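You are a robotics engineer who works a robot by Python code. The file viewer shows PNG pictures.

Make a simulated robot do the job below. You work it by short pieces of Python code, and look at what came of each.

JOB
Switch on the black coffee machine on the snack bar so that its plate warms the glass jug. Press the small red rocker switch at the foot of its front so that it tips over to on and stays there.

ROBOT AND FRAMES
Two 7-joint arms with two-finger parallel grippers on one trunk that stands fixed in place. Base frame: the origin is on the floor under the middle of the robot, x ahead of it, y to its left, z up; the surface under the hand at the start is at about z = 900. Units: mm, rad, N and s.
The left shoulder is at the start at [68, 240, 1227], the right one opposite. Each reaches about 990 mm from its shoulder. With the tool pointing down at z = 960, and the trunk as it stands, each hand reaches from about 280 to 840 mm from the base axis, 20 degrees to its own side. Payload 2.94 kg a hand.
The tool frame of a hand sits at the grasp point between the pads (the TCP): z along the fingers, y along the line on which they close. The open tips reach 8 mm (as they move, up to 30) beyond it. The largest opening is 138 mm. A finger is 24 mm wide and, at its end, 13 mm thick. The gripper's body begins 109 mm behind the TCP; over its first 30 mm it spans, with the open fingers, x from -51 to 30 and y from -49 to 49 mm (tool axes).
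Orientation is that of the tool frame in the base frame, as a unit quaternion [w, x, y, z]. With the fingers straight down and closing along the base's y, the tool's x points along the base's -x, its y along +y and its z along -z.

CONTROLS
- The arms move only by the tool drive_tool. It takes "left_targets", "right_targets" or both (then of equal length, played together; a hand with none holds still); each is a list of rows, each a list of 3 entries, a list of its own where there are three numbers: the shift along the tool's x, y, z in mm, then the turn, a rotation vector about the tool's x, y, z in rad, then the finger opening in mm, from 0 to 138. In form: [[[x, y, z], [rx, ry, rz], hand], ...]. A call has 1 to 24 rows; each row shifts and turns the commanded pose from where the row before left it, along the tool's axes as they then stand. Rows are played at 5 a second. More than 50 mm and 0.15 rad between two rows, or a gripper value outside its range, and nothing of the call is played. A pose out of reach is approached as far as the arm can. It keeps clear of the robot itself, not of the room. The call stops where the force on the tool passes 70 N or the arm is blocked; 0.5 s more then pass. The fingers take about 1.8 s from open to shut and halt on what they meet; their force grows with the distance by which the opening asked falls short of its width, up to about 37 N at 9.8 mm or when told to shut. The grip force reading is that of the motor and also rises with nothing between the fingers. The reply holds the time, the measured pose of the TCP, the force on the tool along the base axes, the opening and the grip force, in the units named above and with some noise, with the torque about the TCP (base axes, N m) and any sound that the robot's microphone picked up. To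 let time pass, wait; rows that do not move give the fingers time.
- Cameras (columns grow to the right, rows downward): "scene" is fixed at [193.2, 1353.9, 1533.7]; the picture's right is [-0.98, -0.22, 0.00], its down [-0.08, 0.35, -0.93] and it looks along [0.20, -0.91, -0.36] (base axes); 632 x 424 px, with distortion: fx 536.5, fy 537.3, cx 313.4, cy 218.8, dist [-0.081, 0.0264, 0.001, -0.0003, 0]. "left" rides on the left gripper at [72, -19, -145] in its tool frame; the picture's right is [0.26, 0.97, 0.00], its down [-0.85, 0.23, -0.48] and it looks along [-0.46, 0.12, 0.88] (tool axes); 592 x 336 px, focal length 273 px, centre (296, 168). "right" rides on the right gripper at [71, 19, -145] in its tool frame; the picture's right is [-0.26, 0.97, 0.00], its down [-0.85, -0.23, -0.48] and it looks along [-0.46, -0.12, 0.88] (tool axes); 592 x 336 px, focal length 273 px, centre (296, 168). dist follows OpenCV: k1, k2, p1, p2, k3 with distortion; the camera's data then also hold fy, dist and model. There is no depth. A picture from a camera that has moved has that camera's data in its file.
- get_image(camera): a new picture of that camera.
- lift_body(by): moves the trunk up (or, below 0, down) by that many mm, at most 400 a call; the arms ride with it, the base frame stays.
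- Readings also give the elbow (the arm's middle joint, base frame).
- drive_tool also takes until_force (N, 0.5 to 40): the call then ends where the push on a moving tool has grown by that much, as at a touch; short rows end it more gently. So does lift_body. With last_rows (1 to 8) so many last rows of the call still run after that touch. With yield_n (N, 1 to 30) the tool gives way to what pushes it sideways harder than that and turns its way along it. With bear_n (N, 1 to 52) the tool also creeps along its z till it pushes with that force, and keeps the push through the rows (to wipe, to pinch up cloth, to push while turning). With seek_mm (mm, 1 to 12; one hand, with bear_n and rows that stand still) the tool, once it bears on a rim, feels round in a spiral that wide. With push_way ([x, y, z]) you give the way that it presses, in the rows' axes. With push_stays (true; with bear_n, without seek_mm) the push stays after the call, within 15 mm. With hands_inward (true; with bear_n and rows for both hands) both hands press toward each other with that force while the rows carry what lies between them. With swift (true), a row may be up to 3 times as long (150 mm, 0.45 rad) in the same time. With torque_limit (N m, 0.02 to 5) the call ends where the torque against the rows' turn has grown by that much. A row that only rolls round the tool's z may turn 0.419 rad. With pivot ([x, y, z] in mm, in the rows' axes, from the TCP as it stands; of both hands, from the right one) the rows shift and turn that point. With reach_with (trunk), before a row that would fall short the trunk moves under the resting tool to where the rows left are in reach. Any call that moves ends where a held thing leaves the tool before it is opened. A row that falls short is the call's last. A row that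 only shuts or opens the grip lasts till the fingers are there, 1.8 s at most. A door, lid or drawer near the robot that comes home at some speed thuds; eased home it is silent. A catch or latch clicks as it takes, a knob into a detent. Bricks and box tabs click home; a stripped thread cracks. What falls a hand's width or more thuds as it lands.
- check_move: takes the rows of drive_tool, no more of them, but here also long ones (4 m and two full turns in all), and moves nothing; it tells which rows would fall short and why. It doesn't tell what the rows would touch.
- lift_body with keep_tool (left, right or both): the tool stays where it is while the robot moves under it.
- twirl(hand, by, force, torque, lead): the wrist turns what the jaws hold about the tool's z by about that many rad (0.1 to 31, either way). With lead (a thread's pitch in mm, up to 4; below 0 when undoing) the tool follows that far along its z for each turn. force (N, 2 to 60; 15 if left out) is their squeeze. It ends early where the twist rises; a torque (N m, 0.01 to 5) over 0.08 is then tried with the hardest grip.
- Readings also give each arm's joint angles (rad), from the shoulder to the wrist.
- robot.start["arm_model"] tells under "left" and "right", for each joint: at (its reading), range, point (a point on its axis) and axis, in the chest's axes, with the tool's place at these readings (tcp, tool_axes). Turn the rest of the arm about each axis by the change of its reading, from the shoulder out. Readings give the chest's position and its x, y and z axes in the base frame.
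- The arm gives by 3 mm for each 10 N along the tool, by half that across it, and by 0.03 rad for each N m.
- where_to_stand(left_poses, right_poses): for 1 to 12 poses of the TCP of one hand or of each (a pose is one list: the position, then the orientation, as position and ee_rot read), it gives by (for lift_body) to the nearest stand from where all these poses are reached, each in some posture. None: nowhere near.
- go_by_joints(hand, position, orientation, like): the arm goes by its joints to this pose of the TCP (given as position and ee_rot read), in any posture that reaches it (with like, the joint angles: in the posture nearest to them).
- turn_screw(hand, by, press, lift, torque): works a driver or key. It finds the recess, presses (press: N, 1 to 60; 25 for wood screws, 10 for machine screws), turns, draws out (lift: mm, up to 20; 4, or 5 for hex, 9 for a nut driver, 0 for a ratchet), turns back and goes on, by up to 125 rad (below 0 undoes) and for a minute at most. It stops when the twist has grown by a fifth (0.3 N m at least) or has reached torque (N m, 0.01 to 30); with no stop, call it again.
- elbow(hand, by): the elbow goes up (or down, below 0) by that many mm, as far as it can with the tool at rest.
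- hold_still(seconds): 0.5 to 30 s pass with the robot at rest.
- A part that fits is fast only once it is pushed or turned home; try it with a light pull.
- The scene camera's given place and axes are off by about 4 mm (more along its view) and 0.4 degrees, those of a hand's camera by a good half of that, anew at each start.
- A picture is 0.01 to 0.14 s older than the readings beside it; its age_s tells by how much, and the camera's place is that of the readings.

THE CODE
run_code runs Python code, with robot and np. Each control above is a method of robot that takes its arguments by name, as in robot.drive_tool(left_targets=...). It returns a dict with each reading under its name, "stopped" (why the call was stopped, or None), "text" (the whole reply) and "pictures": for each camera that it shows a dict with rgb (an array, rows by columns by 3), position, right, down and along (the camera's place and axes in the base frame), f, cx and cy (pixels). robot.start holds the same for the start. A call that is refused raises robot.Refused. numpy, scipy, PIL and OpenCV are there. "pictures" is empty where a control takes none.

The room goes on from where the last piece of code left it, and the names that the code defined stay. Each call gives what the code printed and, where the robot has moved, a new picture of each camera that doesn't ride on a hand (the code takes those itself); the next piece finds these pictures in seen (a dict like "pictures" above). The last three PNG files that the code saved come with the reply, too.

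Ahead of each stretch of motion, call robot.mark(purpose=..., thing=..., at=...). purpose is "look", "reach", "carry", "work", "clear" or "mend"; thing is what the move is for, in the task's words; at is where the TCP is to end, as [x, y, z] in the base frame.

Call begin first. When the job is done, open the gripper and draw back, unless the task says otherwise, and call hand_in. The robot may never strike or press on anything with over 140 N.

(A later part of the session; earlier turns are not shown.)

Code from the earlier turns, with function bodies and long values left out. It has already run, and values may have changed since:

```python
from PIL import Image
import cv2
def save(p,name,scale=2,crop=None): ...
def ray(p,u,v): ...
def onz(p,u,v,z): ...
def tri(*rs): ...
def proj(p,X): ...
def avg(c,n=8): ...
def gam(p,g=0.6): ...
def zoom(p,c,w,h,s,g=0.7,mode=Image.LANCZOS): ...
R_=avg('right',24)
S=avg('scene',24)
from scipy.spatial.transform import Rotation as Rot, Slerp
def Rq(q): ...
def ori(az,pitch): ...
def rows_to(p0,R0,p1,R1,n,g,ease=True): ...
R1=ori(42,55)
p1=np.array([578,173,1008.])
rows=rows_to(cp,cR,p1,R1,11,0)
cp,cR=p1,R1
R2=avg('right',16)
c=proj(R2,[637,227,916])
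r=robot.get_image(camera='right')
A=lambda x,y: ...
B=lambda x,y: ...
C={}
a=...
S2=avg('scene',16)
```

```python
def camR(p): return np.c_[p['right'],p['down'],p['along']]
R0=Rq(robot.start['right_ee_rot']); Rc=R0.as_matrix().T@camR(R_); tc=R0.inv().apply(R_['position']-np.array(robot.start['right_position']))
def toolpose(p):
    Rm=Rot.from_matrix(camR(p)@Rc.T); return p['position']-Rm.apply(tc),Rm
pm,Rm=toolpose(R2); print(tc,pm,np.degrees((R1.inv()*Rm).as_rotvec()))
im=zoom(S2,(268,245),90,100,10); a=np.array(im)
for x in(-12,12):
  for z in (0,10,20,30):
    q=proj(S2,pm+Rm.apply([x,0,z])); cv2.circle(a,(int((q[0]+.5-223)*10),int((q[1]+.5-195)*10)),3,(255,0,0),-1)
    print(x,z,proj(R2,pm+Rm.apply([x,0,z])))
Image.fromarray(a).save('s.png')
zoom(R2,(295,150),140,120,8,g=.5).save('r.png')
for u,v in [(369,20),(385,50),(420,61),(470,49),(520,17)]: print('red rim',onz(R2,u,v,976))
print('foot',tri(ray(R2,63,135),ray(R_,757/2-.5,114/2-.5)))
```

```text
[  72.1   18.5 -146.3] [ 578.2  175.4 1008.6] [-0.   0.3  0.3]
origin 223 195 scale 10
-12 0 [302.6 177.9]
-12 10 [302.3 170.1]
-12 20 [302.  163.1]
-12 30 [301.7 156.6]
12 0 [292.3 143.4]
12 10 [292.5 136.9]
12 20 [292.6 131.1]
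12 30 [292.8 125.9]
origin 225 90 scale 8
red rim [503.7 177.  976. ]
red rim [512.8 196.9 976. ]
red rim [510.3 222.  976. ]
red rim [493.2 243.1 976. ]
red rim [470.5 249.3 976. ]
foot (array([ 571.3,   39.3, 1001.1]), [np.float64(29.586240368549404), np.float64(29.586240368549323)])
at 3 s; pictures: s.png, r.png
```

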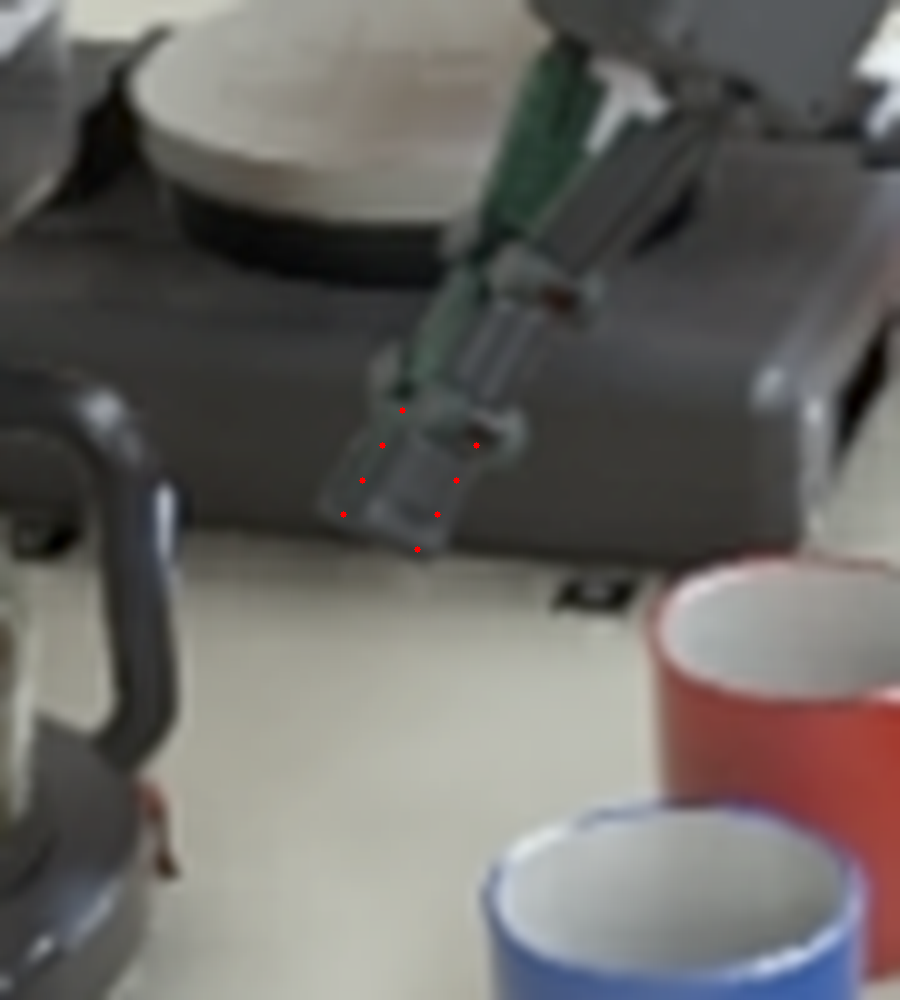

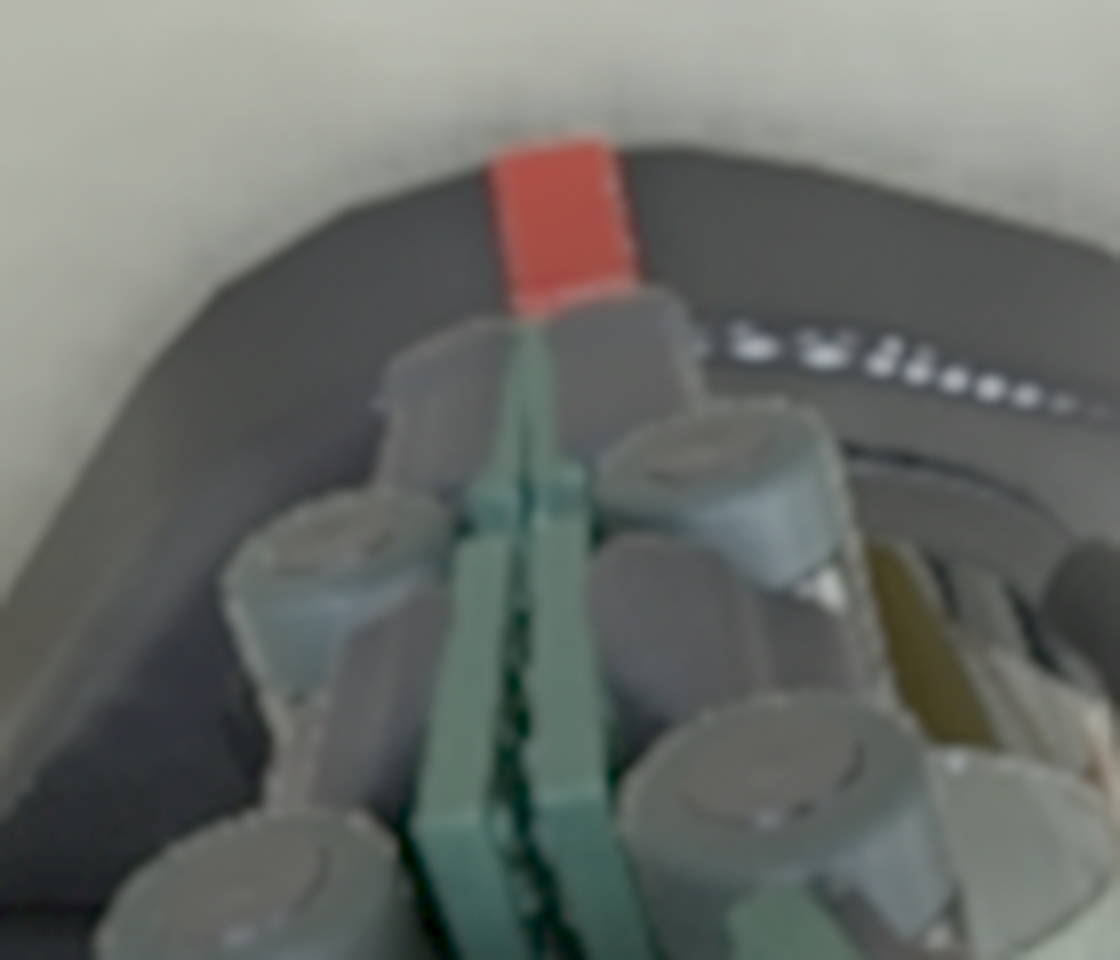

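```python
a=zoom(R_,(170,205),90,90,8,g=.6); b=zoom(R_,(440,140),90,90,8,g=.6)
Image.fromarray(np.hstack([np.array(a),np.array(b)])).save('r.png')
a=zoom(R_,(392,175),30,30,16,g=.6); b=zoom(R2,(60,131),40,40,12,g=.6); c=zoom(S2,(227,248),20,20,24,g=.6)
Image.fromarray(np.hstack([np.array(a),np.array(b),np.array(c)])).save('z.png')
for y in(-69,69):
  for x in(12,-12):
    print(x,y,proj(R_,np.array(robot.start['right_position'])+R0.apply([x,y,8])))
zoom(R2,(295,160),200,130,6,g=.45).save('l.png')
```

```text
origin 125 160 scale 8
origin 395 95 scale 8
origin 377 160 scale 16
origin 40 111 scale 12
origin 217 238 scale 24
12 -69 [188.1 164.5]
-12 -69 [203.7 194.8]
12 69 [408.1 109. ]
-12 69 [411. 146.]
origin 195 95 scale 6
at 3 s; pictures: r.png, z.png, l.png
```

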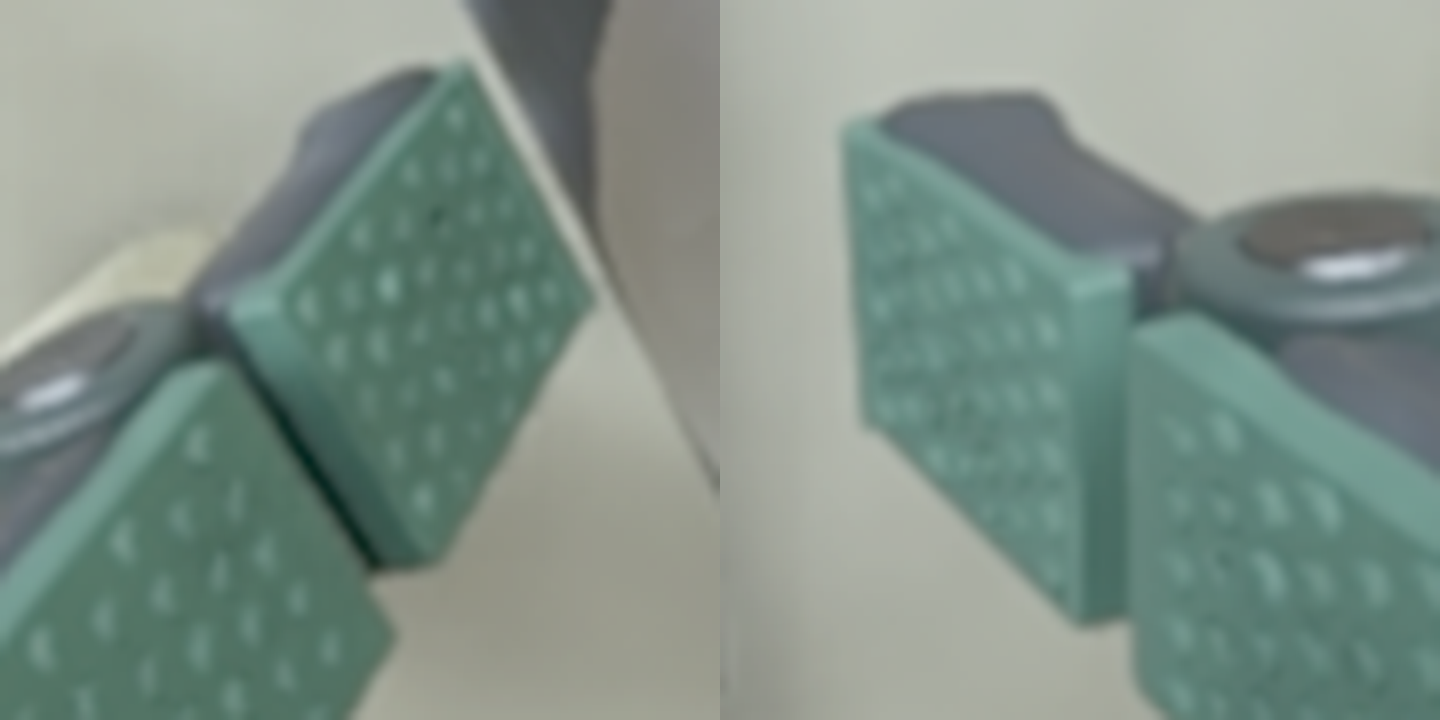

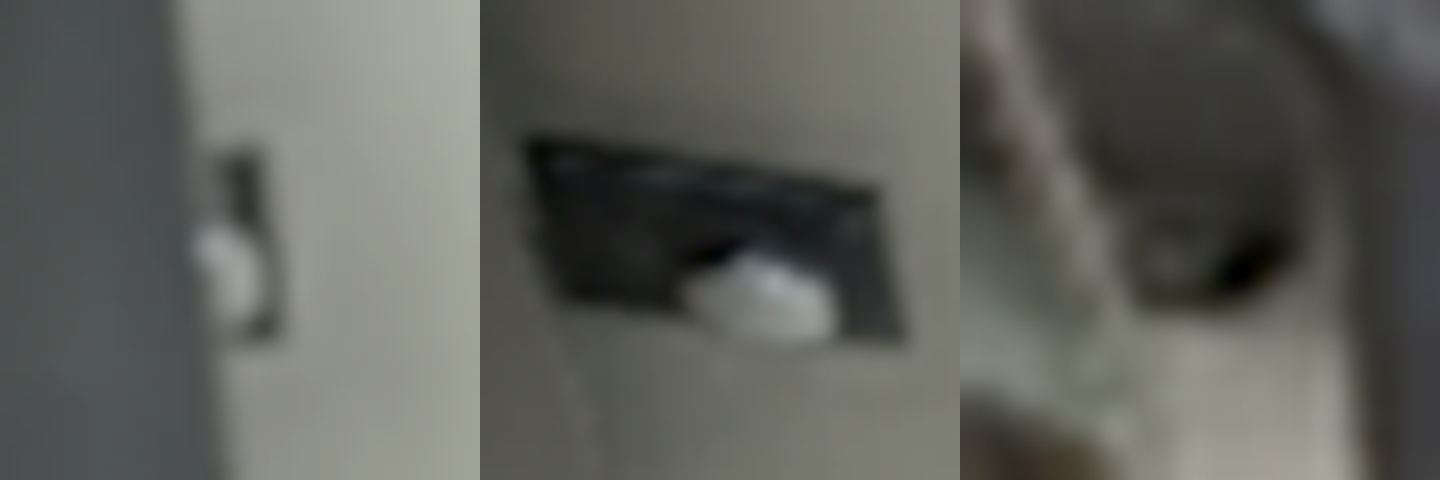

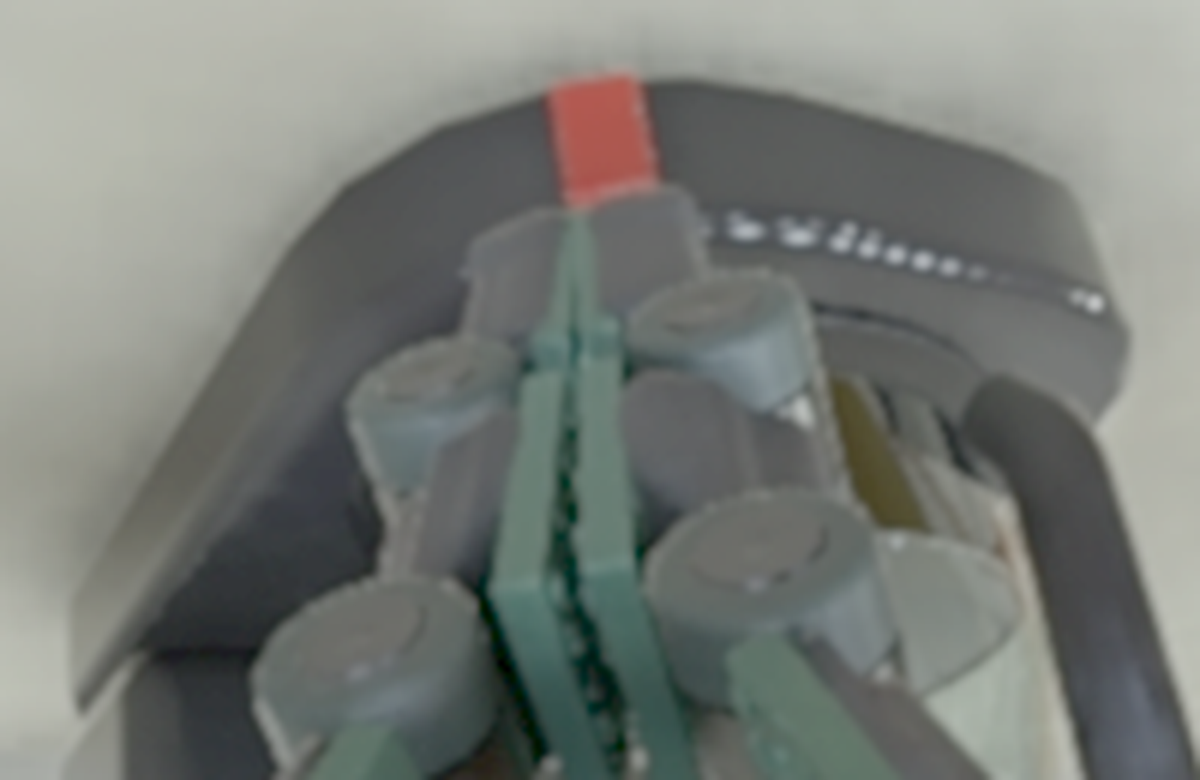

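```python
from scipy.optimize import least_squares
def adj(p,d):
    q=dict(p); M=camR(p); q['position']=p['position']+M@d[:3]; M2=M@Rot.from_rotvec(np.radians(d[3:6])).as_matrix()
    q['right'],q['down'],q['along']=M2.T; return q
pA,RA=toolpose(R_); pB,RB=toolpose(R2)
fa=lambda x,y:(532+x/28-.5,51+y/28-.5); fb=lambda x,y:(269+x/18-.5,92+y/18-.5); fs=lambda x,y:(228+x/28-.5,265+y/28-.5)
def rock(v):
    c=v[:3]; az,t=np.radians(v[3:5]); w,h=v[5:7]
    n=np.array([np.cos(az),np.sin(az),0]); l=np.array([-np.sin(az),np.cos(az),0]); u=np.cos(t)*np.array([0,0,1])+np.sin(t)*n
    return dict(bl=c-l*w/2-u*h/2,br=c+l*w/2-u*h/2,tl=c-l*w/2+u*h/2,tr=c+l*w/2+u*h/2)
def res(x):
    dh,ds=x[:6],x[6:12]; a,b,s=adj(R_,dh),adj(R2,dh),adj(S,ds); K=rock(x[12:19]); tip=x[19]; yo=x[20]; zo=x[21]
    o=[dh[:3]/1.5,dh[3:]/.2,ds[:3]/3.5,ds[3:]/.35,[(yo-69.3)/.8,(zo-7.7)/.8]]
    for n,ua,ub in [('bl',(170,470),(310,308)),('br',(478,218),(578,262)),('tl',(610,600),(362,655)),('tr',(930,325),(640,595))]:
        o+=[(proj(a,K[n])-fa(*ua))/.6,(proj(b,K[n])-fb(*ub))/.6]
    o+=[(proj(s,K['br'])-fs(355,497))/.6,(proj(s,K['tr'])-fs(322,290))/.8]
    for (xx,sy),uv in [((12,-1),(183,167)),((-12,-1),(199.1,196.8)),((12,1),(409.9,109.8)),((-12,1),(412.4,147.6))]:
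        o.append((proj(a,pA+RA.apply([xx,sy*yo,zo]))-uv)/.6)
    o.append((proj(b,pB+RB.apply([12,0,tip]))-(290.6,130))/.6)
    o.append((proj(s,pB+RB.apply([12,13,tip]))-(223+42.8-.5,195+55.8-.5))/.8)
    o.append((proj(s,pB+RB.apply([-12,-13,tip]))-(223+31.8-.5,195+50.5-.5))/.8)
    F=x[22:25]; G=x[25:28]
    o+=[(proj(a,F)-(377+262/16-.5,160+148/16-.5))/.6,(proj(b,F)-(40+(880-480)/12-.5,111+190/12-.5))/.6,(proj(s,F)-(217+(1255-960)/24-.5,238+308/24-.5))/1]
    o+=[(proj(a,G)-(377+284/16-.5,160+340/16-.5))/.6,(proj(b,G)-(40+(908-480)/12-.5,111+345/12-.5))/.6,(proj(s,G)-(217+(1130-960)/24-.5,238+295/24-.5))/1]
    return np.concatenate([np.ravel(k) for k in o])
x0=np.r_[np.zeros(12),633,220,921,30,6,14,22,26,69,8,738,40,900,754,40,902]
f=least_squares(res,x0); sd=np.sqrt(np.diag(np.linalg.inv(f.jac.T@f.jac)))
np.set_printoptions(precision=2)
for n,sl in [('dh',slice(0,6)),('ds',slice(6,12)),('rocker',slice(12,19)),('tip',slice(19,22)),('F',slice(22,28))]: print(n,f.x[sl],sd[sl])
print(f.fun.round(1))
a,b,s=adj(R_,f.x[:6]),adj(R2,f.x[:6]),adj(S,f.x[6:12])
for z in (900,904):
  print([onz(a,u,v,z)[:2].round(1).tolist() for u,v in [(513.5,103.5),(523,87.5),(538,71.5),(558,57.3),(590,46)]])
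  print([onz(b,195+u/6-.5,95+v/6-.5,z)[:2].round(1).tolist() for u,v in [(297,240),(345,185),(437,128),(545,93),(695,77),(790,90),(1000,153),(1062,182)]])
```

```text
dh [ 1.66 -0.86  2.51  0.04 -0.13 -0.09] [0.47 0.58 0.71 0.15 0.13 0.1 ]
ds [ 1.92 -0.89 -0.09  0.19  0.11 -0.08] [3.18 3.19 3.47 0.14 0.14 0.33]
rocker [633.44 220.8  919.1   34.52   6.83  14.    21.26] [0.93 0.84 1.   2.44 2.92 0.4  0.8 ]
tip [23.9  69.84  7.41] [1.25 0.35 0.71]
F [733.85  37.18 900.94 753.85  37.23 902.24] [1.6  0.77 1.54 1.71 0.8  1.56]
[ 1.1 -0.6  1.7  0.2 -0.6 -0.4  0.5 -0.3 -0.   0.5  0.3 -0.2  0.7 -0.4
 -0.7  0.8  0.7  0.1  0.3 -0.2 -0.8  0.2 -0.8  0.4  1.3 -0.9  1.  -0.1
 -0.5  0.4  0.8 -0.2  0.3 -0.1  0.  -0.7  0.2  0.7 -0.3 -0.   0.2 -0.2
  0.3 -0.1  0.6  1.1 -0.2 -1.2 -0.5 -0.5  0.1  0.4 -0.4  0.4 -0.1 -0.8
 -0.2  0.3 -1.7 -0.1]
[[678.6, 197.7], [660.1, 207.2], [644.3, 222.6], [633.1, 243.3], [629.5, 277.3]]
[[700.2, 194.2], [681.7, 196.7], [661.6, 206.1], [647.0, 220.1], [634.5, 243.4], [631.6, 262.0], [633.2, 313.8], [636.5, 333.5]]
[[676.7, 194.9], [658.4, 204.2], [642.9, 219.5], [631.8, 239.9], [628.2, 273.6]]
[[695.0, 192.1], [676.9, 194.5], [657.3, 203.7], [643.0, 217.5], [630.7, 240.3], [628.0, 258.5], [629.5, 309.2], [632.7, 328.5]]
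at 3 s; pictures: none, as the robot has not moved
```

```python
def ony(p,u,v,y):
    o,d=ray(p,u,v); return o+d*(y-o[1])/d[1]
for n,(u,v),y in [('up front top',(228.5,178),260),('up front low',(229.8,208),260),('lid tab',(232.5,171),270),('lid',(227.5,165),255),('base',(237.5,285),260),('lid far',(190,156.5),195),('up low near',(185,227),372),('handle',(240.3,250),285)]:
    print(n,ony(s,u,v,y))
AM=robot.start['arm_model']['right']; ch=np.array([26,.5,1201.4]); CA=np.array([[0.9974,0,-0.0721],[0,1,0],[0.0721,0,0.9974]]).T
def fk(q):
    Rr=np.eye(3); t=np.zeros(3); pts=[];ax=[]
    for i in range(7):
        p=np.array(AM['point'][i]); a_=np.array(AM['axis'][i]); pts.append(ch+CA@(Rr@p+t)); ax.append(CA@Rr@a_)
        Ri=Rot.from_rotvec(a_*(q[i]-AM['at'][i])).as_matrix(); t=t+Rr@(p-Ri@p); Rr=Rr@Ri
    return ch+CA@(Rr@np.array(AM['tcp'])+t),CA@Rr@np.array(AM['tool_axes']).T,pts,ax
q1=np.array([1.703,0.501,-1.34,1.571,-1.878,1.063,-2.342]); o=fk(q1); print(o[0],o[2][5],o[3][5])
E=np.array([-12,0,24.])
for pit in (65,70):
    Rg=ori(35,pit); pg=np.array([636,222.5,911])-Rg.apply(E)
    g=least_squares(lambda q:np.r_[fk(q)[0]-pg,300*(Rg.inv()*Rot.from_matrix(fk(q)[1])).as_rotvec(),(q-q1)],q1); o=fk(g.x)
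    print(pit,g.x,'elbow',o[2][3],'wrist',o[2][5],'housing end',o[2][5]-105*o[3][5],'cam',pg+Rg.apply([71,19,-145]))
    print([ (pg+Rg.apply([x,y,z])).round().tolist() for x in(-51,30) for y in(-49,0,49) for z in (-109,)])
im=np.array(zoom(S2,(270,180),180,160,6)); o=fk(q1)
for X in [o[2][5],o[2][5]-105*o[3][5],o[2][5]+50*o[3][5]]:
    q=proj(s,X); cv2.circle(im,(int((q[0]+.5-180)*6),int((q[1]+.5-100)*6)),4,(0,255,0),-1)
Image.fromarray(im).save('s.png')
print('handle',tri(ray(b,390,245),ray(s,236,238)),tri(ray(b,366,166),ray(s,237.5,267)))
```

```text
up front top [ 631.52  260.   1189.09]
up front low [ 632.39  260.   1117.08]
lid tab [ 617.1   270.   1209.11]
lid [ 634.25  255.   1217.9 ]
base [623.93 260.   918.74]
lid far [ 753.7   195.   1216.22]
up low near [ 692.65  372.   1108.18]
handle [ 602.28  285.   1025.16]
[ 576.79  174.97 1010.04] [ 468.25   76.8  1221.26] [-0.9   0.12 -0.41]
65 [ 1.65  0.25 -1.38  1.14 -1.81  1.12 -2.46] elbow [ 439.97 -183.48 1212.11] wrist [ 529.77  148.08 1160.53] housing end [ 625.6   115.46 1188.42] cam [ 504.98  153.95 1029.09]
[[647.0, 170.0, 1048.0], [619.0, 211.0, 1048.0], [591.0, 251.0, 1048.0], [587.0, 128.0, 1014.0], [559.0, 168.0, 1014.0], [531.0, 209.0, 1014.0]]
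70 [ 1.65  0.2  -1.35  1.03 -1.74  1.19 -2.56] elbow [ 436.7  -165.78 1209.96] wrist [ 547.99  160.84 1170.89] housing end [ 642.66  119.92 1190.58] cam [ 513.86  160.17 1041.42]
[[657.0, 177.0, 1049.0], [629.0, 217.0, 1049.0], [601.0, 258.0, 1049.0], [595.0, 134.0, 1022.0], [566.0, 174.0, 1022.0], [538.0, 214.0, 1022.0]]
origin 180 100 scale 6
handle (array([ 614.71,  276.05, 1050.17]), [np.float64(0.21181244292312784), np.float64(0.21181244292316287)]) (array([614.82, 277.02, 976.72]), [np.float64(0.3221260162637379), np.float64(0.3221260162632553)])
at 3 s; pictures: s.png
```

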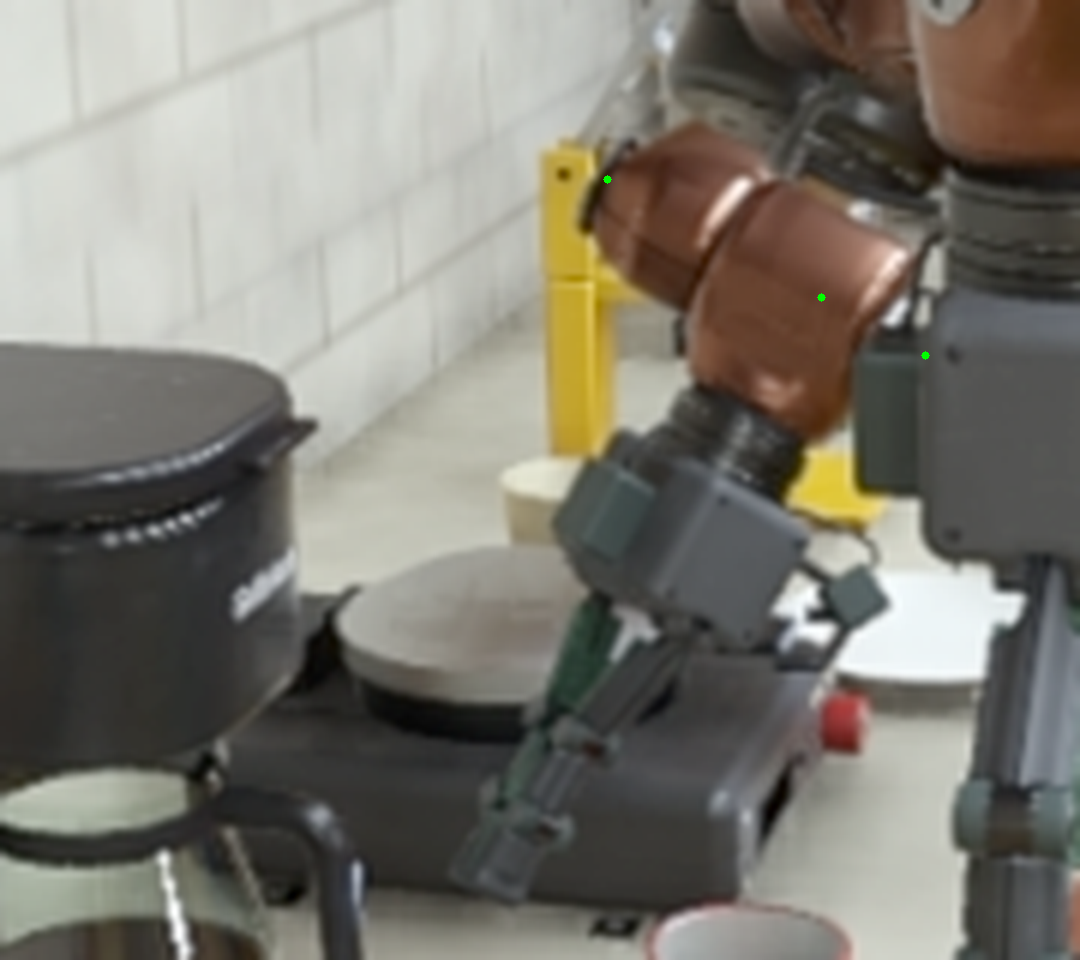

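```python
Rg=ori(35,69); n=np.array([np.cos(np.radians(35)),np.sin(np.radians(35)),0]); T=np.array([633.1,220.6,912.5])
p2=T-14*n+[0,0,5.5]-Rg.apply(E)
rows=rows_to(pB,RB,p2,Rg,7,0)
robot.mark(purpose="reach",thing="red rocker switch of the coffee machine",at=p2.tolist())
r=robot.drive_tool(right_targets=rows); print('\n'.join(l for l in r['text'].split('\n') if not l.startswith('left')))
R3=avg('right',16); S3=avg('scene',16); pC,RC=toolpose(R3)
print('want',p2,'got',pC,'edge',pC+RC.apply(E),np.degrees((Rg.inv()*RC).as_rotvec()))
save(gam(R3,.6),'r.png')
im=np.array(zoom(S3,(250,265),60,60,16))
for x in(-12,12):
  for y in(-13,13):
    q=proj(s,pC+RC.apply([x,y,24])); cv2.circle(im,(int((q[0]+.5-220)*16),int((q[1]+.5-235)*16)),3,(0,255,0),-1)
Image.fromarray(im).save('s.png')
```

```text
t: 4.7
right_position: [601.4, 199.1, 934.4]
right_ee_rot: [0.175, -0.298, 0.937, 0.055]
right_contact_force: [-0.2, 0.5, 0.0]
right_ft_torque: [0.01, -0.01, -0.01]
right_opening: 0.0
right_finger_force: 28.0
right_joint angles: [1.672, 0.267, -1.388, 1.171, -1.74, 1.175, -2.473]
right_elbow: [437.5, -186.9, 1223.1]
right joints allow a turn about the tool's z of: [5.585, -0.524]
trunk travel left (down, up): [-372.0, 362.0]
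chest position: [26.0, 0.9, 1201.4]
chest axes: [[0.9974, 0.0, -0.0721], [0.0, 1.0, -0.0004], [0.0721, 0.0004, 0.9974]]
want [605.41 201.21 936.11] got [603.03 200.54 934.73] edge [619.26 211.94 916.67] [ 0.02 -0.12 -0.19]
origin 220 235 scale 16
at 5 s; pictures: scene, r.png, s.png
```

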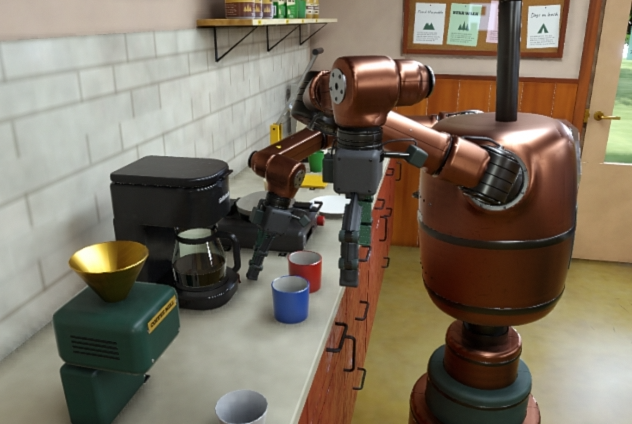

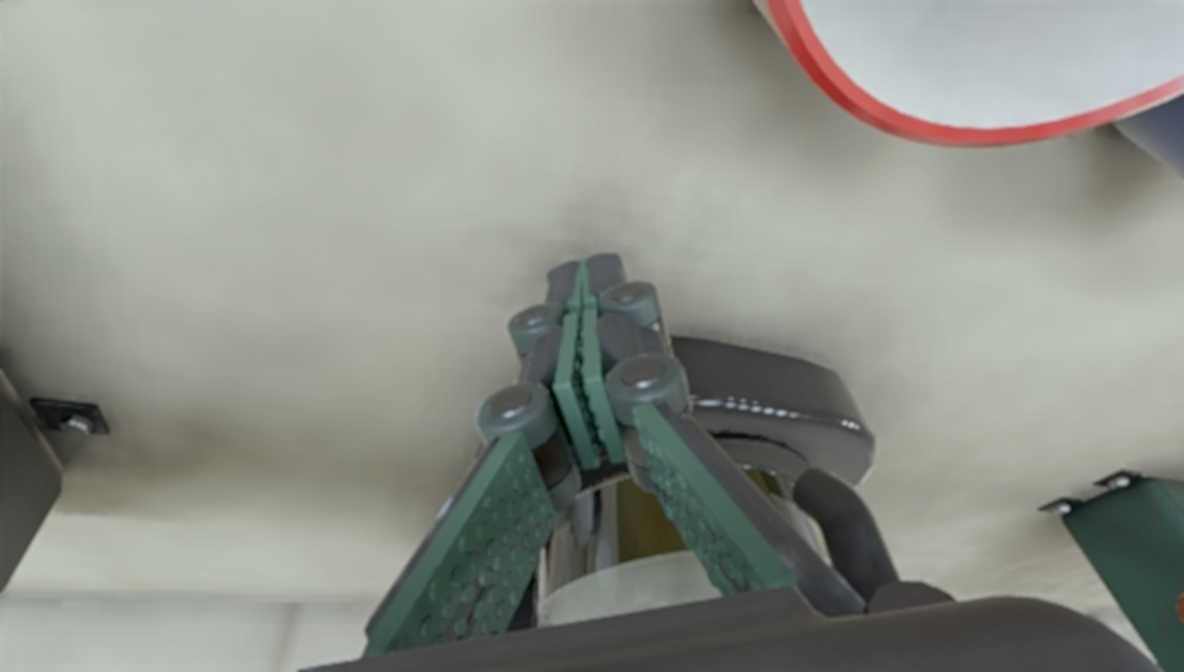

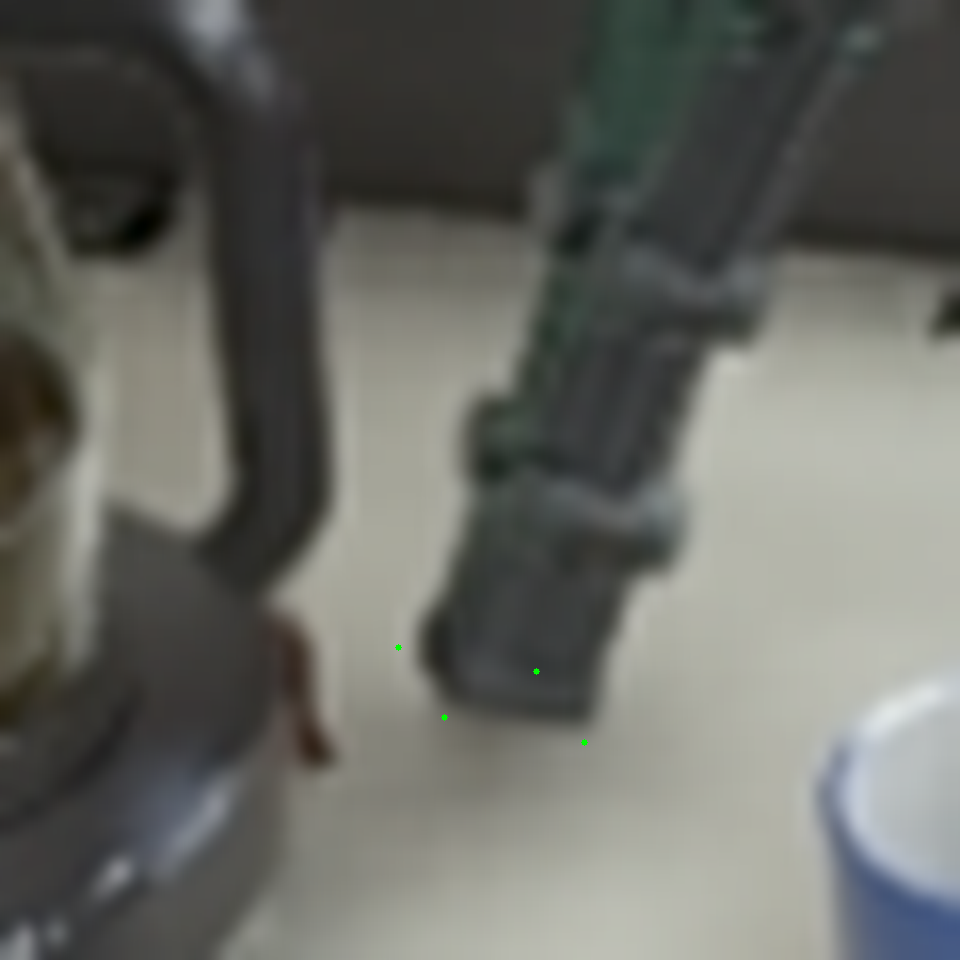

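```python
ps=np.array([toolpose(robot.get_image(camera='right')['pictures']['right'])[0] for i in range(6)]); print(ps.mean(0),ps.std(0))
c3=adj(R3,f.x[:6]); print(proj(c3,f.x[22:25]),proj(c3,f.x[25:28]))
im=np.array(zoom(R3,(36,208),50,40,14,g=.6))
for X in (f.x[22:25],f.x[25:28]):
    q=proj(c3,X); cv2.circle(im,(int((q[0]+.5-11)*14),int((q[1]+.5-188)*14)),3,(0,255,0),-1)
Image.fromarray(im).save('z.png')
a1=zoom(R2,(458,177),50,30,16,g=.6); a2=zoom(R3,(545,246),66,40,12,g=.6)
Image.fromarray(np.hstack([np.array(a1),np.array(a2)])).save('r.png')
im=np.array(zoom(R3,(385,205),130,100,8,g=.6))
for z,col in((900,(0,255,0)),(904,(255,255,0))):
  for u,v in [(695,77),(790,90),(1000,153),(1062,182)]:
    q=proj(c3,onz(b,195+u/6-.5,95+v/6-.5,z)); cv2.circle(im,(int((q[0]+.5-320)*8),int((q[1]+.5-155)*8)),3,col,-1)
Image.fromarray(im).save('l.png')
```

```text
[603.03 200.54 934.73] [0. 0. 0.]
[ 44.98 201.48] [ 50.59 215.81]
origin 11 188 scale 14
origin 433 162 scale 16
origin 512 226 scale 12
origin 320 155 scale 8
at 5 s; pictures: z.png, r.png, l.png
```

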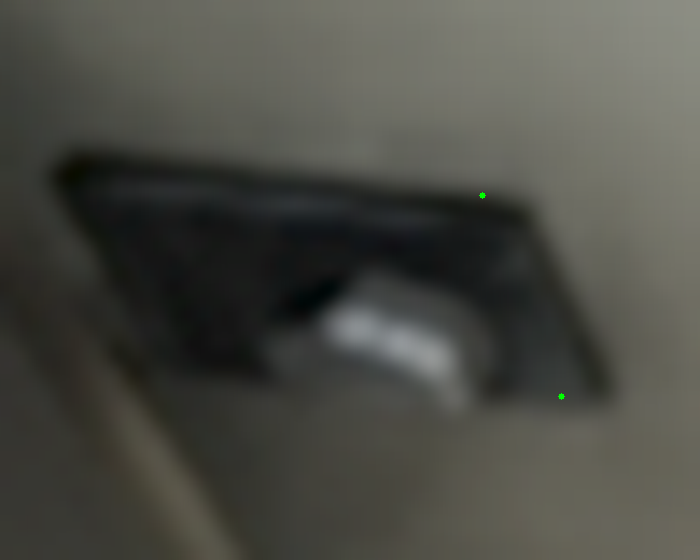

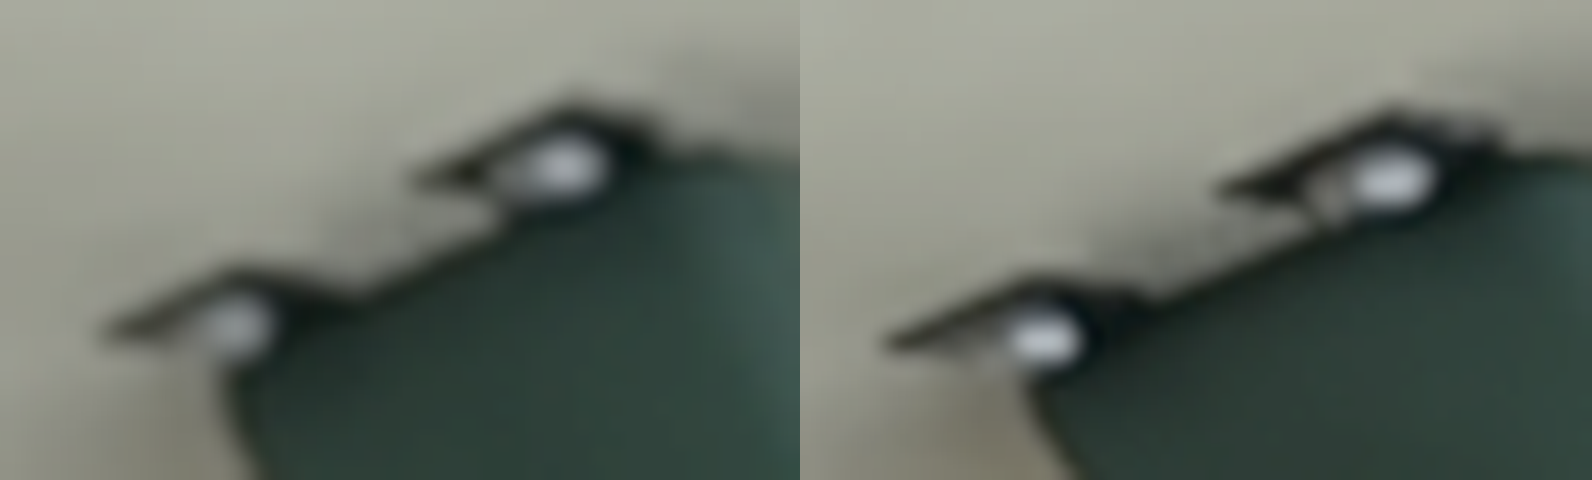

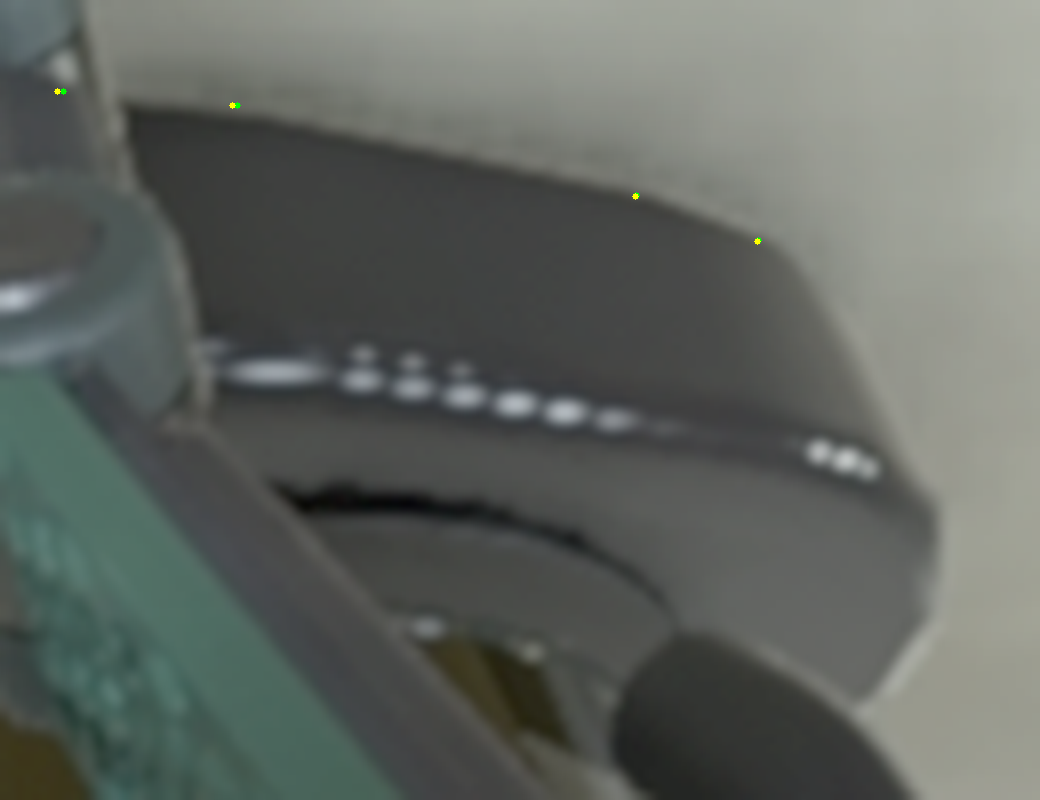

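```python
e0=pC+RC.apply(E); d=T+np.array([-.4,.6,0])-e0; print(np.linalg.norm(d)); d/=np.linalg.norm(d); dt=RC.inv().apply(d)
steps=[3.5,4.5,3.5,2]+[.55]*20
robot.mark(purpose="work",thing="red rocker switch of the coffee machine",at=(pC+d*21.5).tolist())
r=robot.drive_tool(right_targets=[[(dt*k).tolist(),[0,0,0],0] for k in steps],until_force=7)
def show(r): print('\n'.join(l for l in r['text'].split('\n') if not l.startswith('left')))
show(r); print(r['stopped'])
R4=avg('right',8); S4=avg('scene',16); pD,RD=toolpose(R4); e=pD+RD.apply(E); print('edge',e,'past face',(e-T)@n)
save(gam(R4,.6),'r.png')
Image.fromarray(np.hstack([np.array(zoom(k,(243,272),36,44,18)) for k in (S3,S4)])).save('s.png')
```

```text
16.841800125870574
t: 8.9
right_position: [618.5, 207.8, 932.0]
right_ee_rot: [0.172, -0.298, 0.938, 0.054]
right_contact_force: [-3.1, -1.1, -0.9]
right_ft_torque: [-0.04, 0.06, -0.01]
right_opening: 0.0
right_finger_force: 28.0
right_joint angles: [1.67, 0.223, -1.382, 1.068, -1.723, 1.171, -2.538]
right_elbow: [438.0, -175.4, 1215.5]
right joints allow a turn about the tool's z of: [5.585, -0.349]
trunk travel left (down, up): [-372.0, 362.0]
chest position: [25.9, 0.7, 1201.3]
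chest axes: [[0.9974, 0.0001, -0.072], [-0.0001, 1.0, -0.0002], [0.072, 0.0002, 0.9974]]
heard: click
stopped in row 18 (right hand): the force on the tool changed by as much as was asked; the commanded pose now lies on the row's line, as far along as the tool got
stopped in row 18 (right hand): the force on the tool changed by as much as was asked; the commanded pose now lies on the row's line, as far along as the tool got
edge [634.73 219.38 912.92] past face 0.6309288238164946
origin 225 250 scale 18
origin 225 250 scale 18
at 9 s; pictures: scene, r.png, s.png
```

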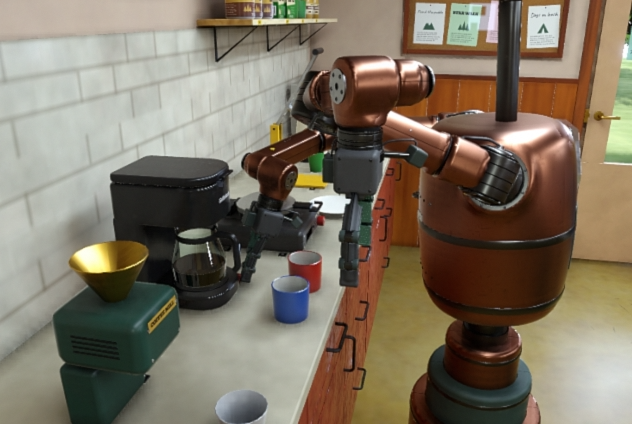

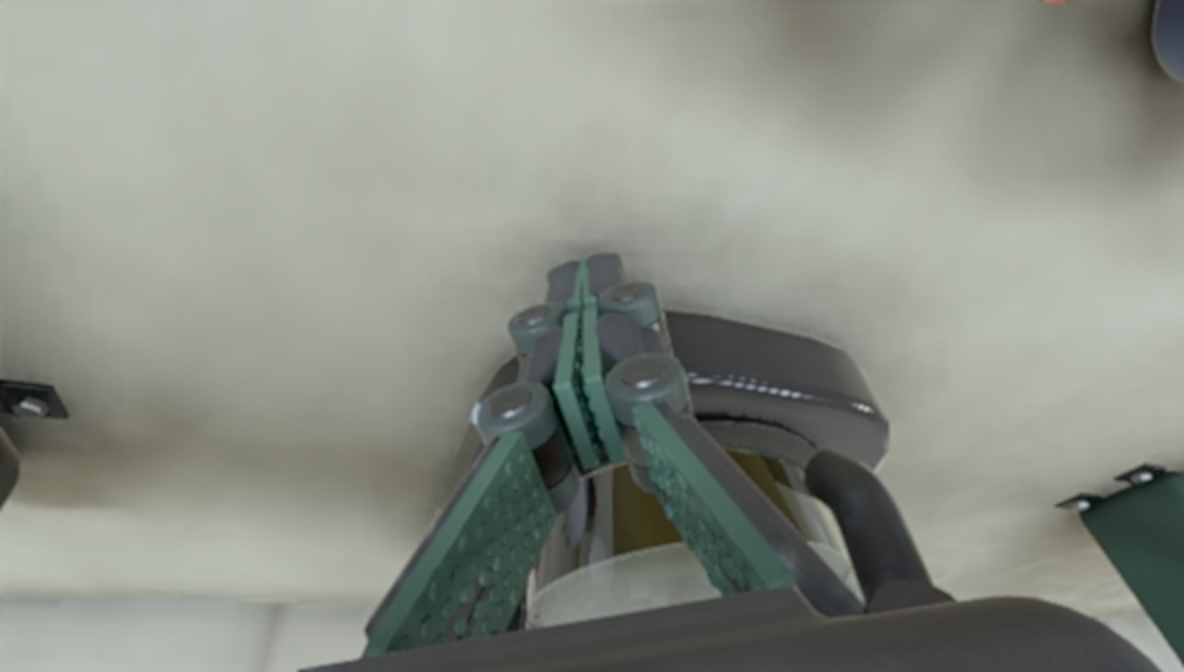

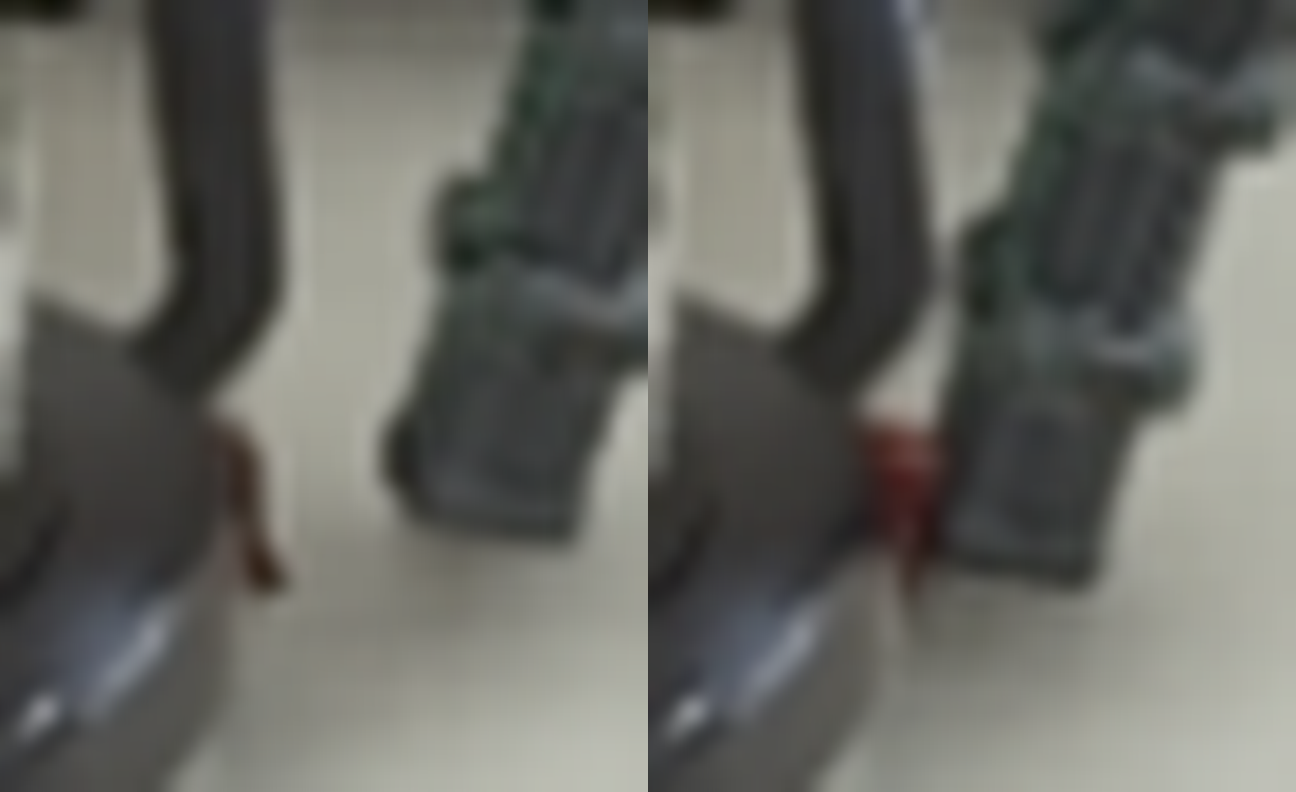

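```python
up=np.array([0,0,1.]); side=np.array([n[1],-n[0],0])
W=[(-5*n+.5*up,0),(-11*n+4*up,0),(-13*n+14*up,0),(-12*n+24*up+2*side,0),(-10*n+28*up+4*side,0),(-8*n+28*up+4*side,138),(-7*n+24*up+4*side,138),(-5*n+18*up+3*side,138),(-4*n+13*up+2*side,138),(-3*n+9*up+side,138),(-2*n+5*up,138),(-n+2*up,138)]
pe=pD+sum(w for w,g in W); print(pe)
robot.mark(purpose="clear",thing="red rocker switch of the coffee machine",at=pe.tolist())
r=robot.drive_tool(right_targets=[[RD.inv().apply(w).tolist(),[0,0,0],g] for w,g in W]); show(r)
R5=avg('right',12); S5=avg('scene',16); save(gam(R5,.8),'r.png')
Image.fromarray(np.hstack([np.array(zoom(k,(238,275),30,36,20)) for k in (S,S5)])).save('s.png')
Image.fromarray(np.hstack([np.array(zoom(k,proj(k,[633,220,920]),50,50,12)) for k in (R2,R5)])).save('z.png')
```

```text
[ 563.7   145.25 1100.64]
t: 11.7
right_position: [561.5, 145.6, 1098.8]
right_ee_rot: [0.178, -0.297, 0.937, 0.056]
right_contact_force: [0.0, -0.2, 0.8]
right_ft_torque: [0.03, -0.02, 0.03]
right_opening: 137.9
right_finger_force: 0.1
right_joint angles: [1.845, 0.503, -1.257, 1.428, -1.58, 1.372, -2.414]
right_elbow: [431.2, -250.8, 1317.7]
right joints allow a turn about the tool's z of: [5.411, -0.524]
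trunk travel left (down, up): [-372.0, 362.0]
chest position: [25.9, 0.7, 1201.4]
chest axes: [[0.9974, 0.0, -0.0721], [0.0, 1.0, -0.0003], [0.0721, 0.0003, 0.9974]]
origin 223 257 scale 20
origin 223 257 scale 20
origin 270 91 scale 12
origin 292 79 scale 12
at 12 s; pictures: scene, r.png, s.png, z.png
```

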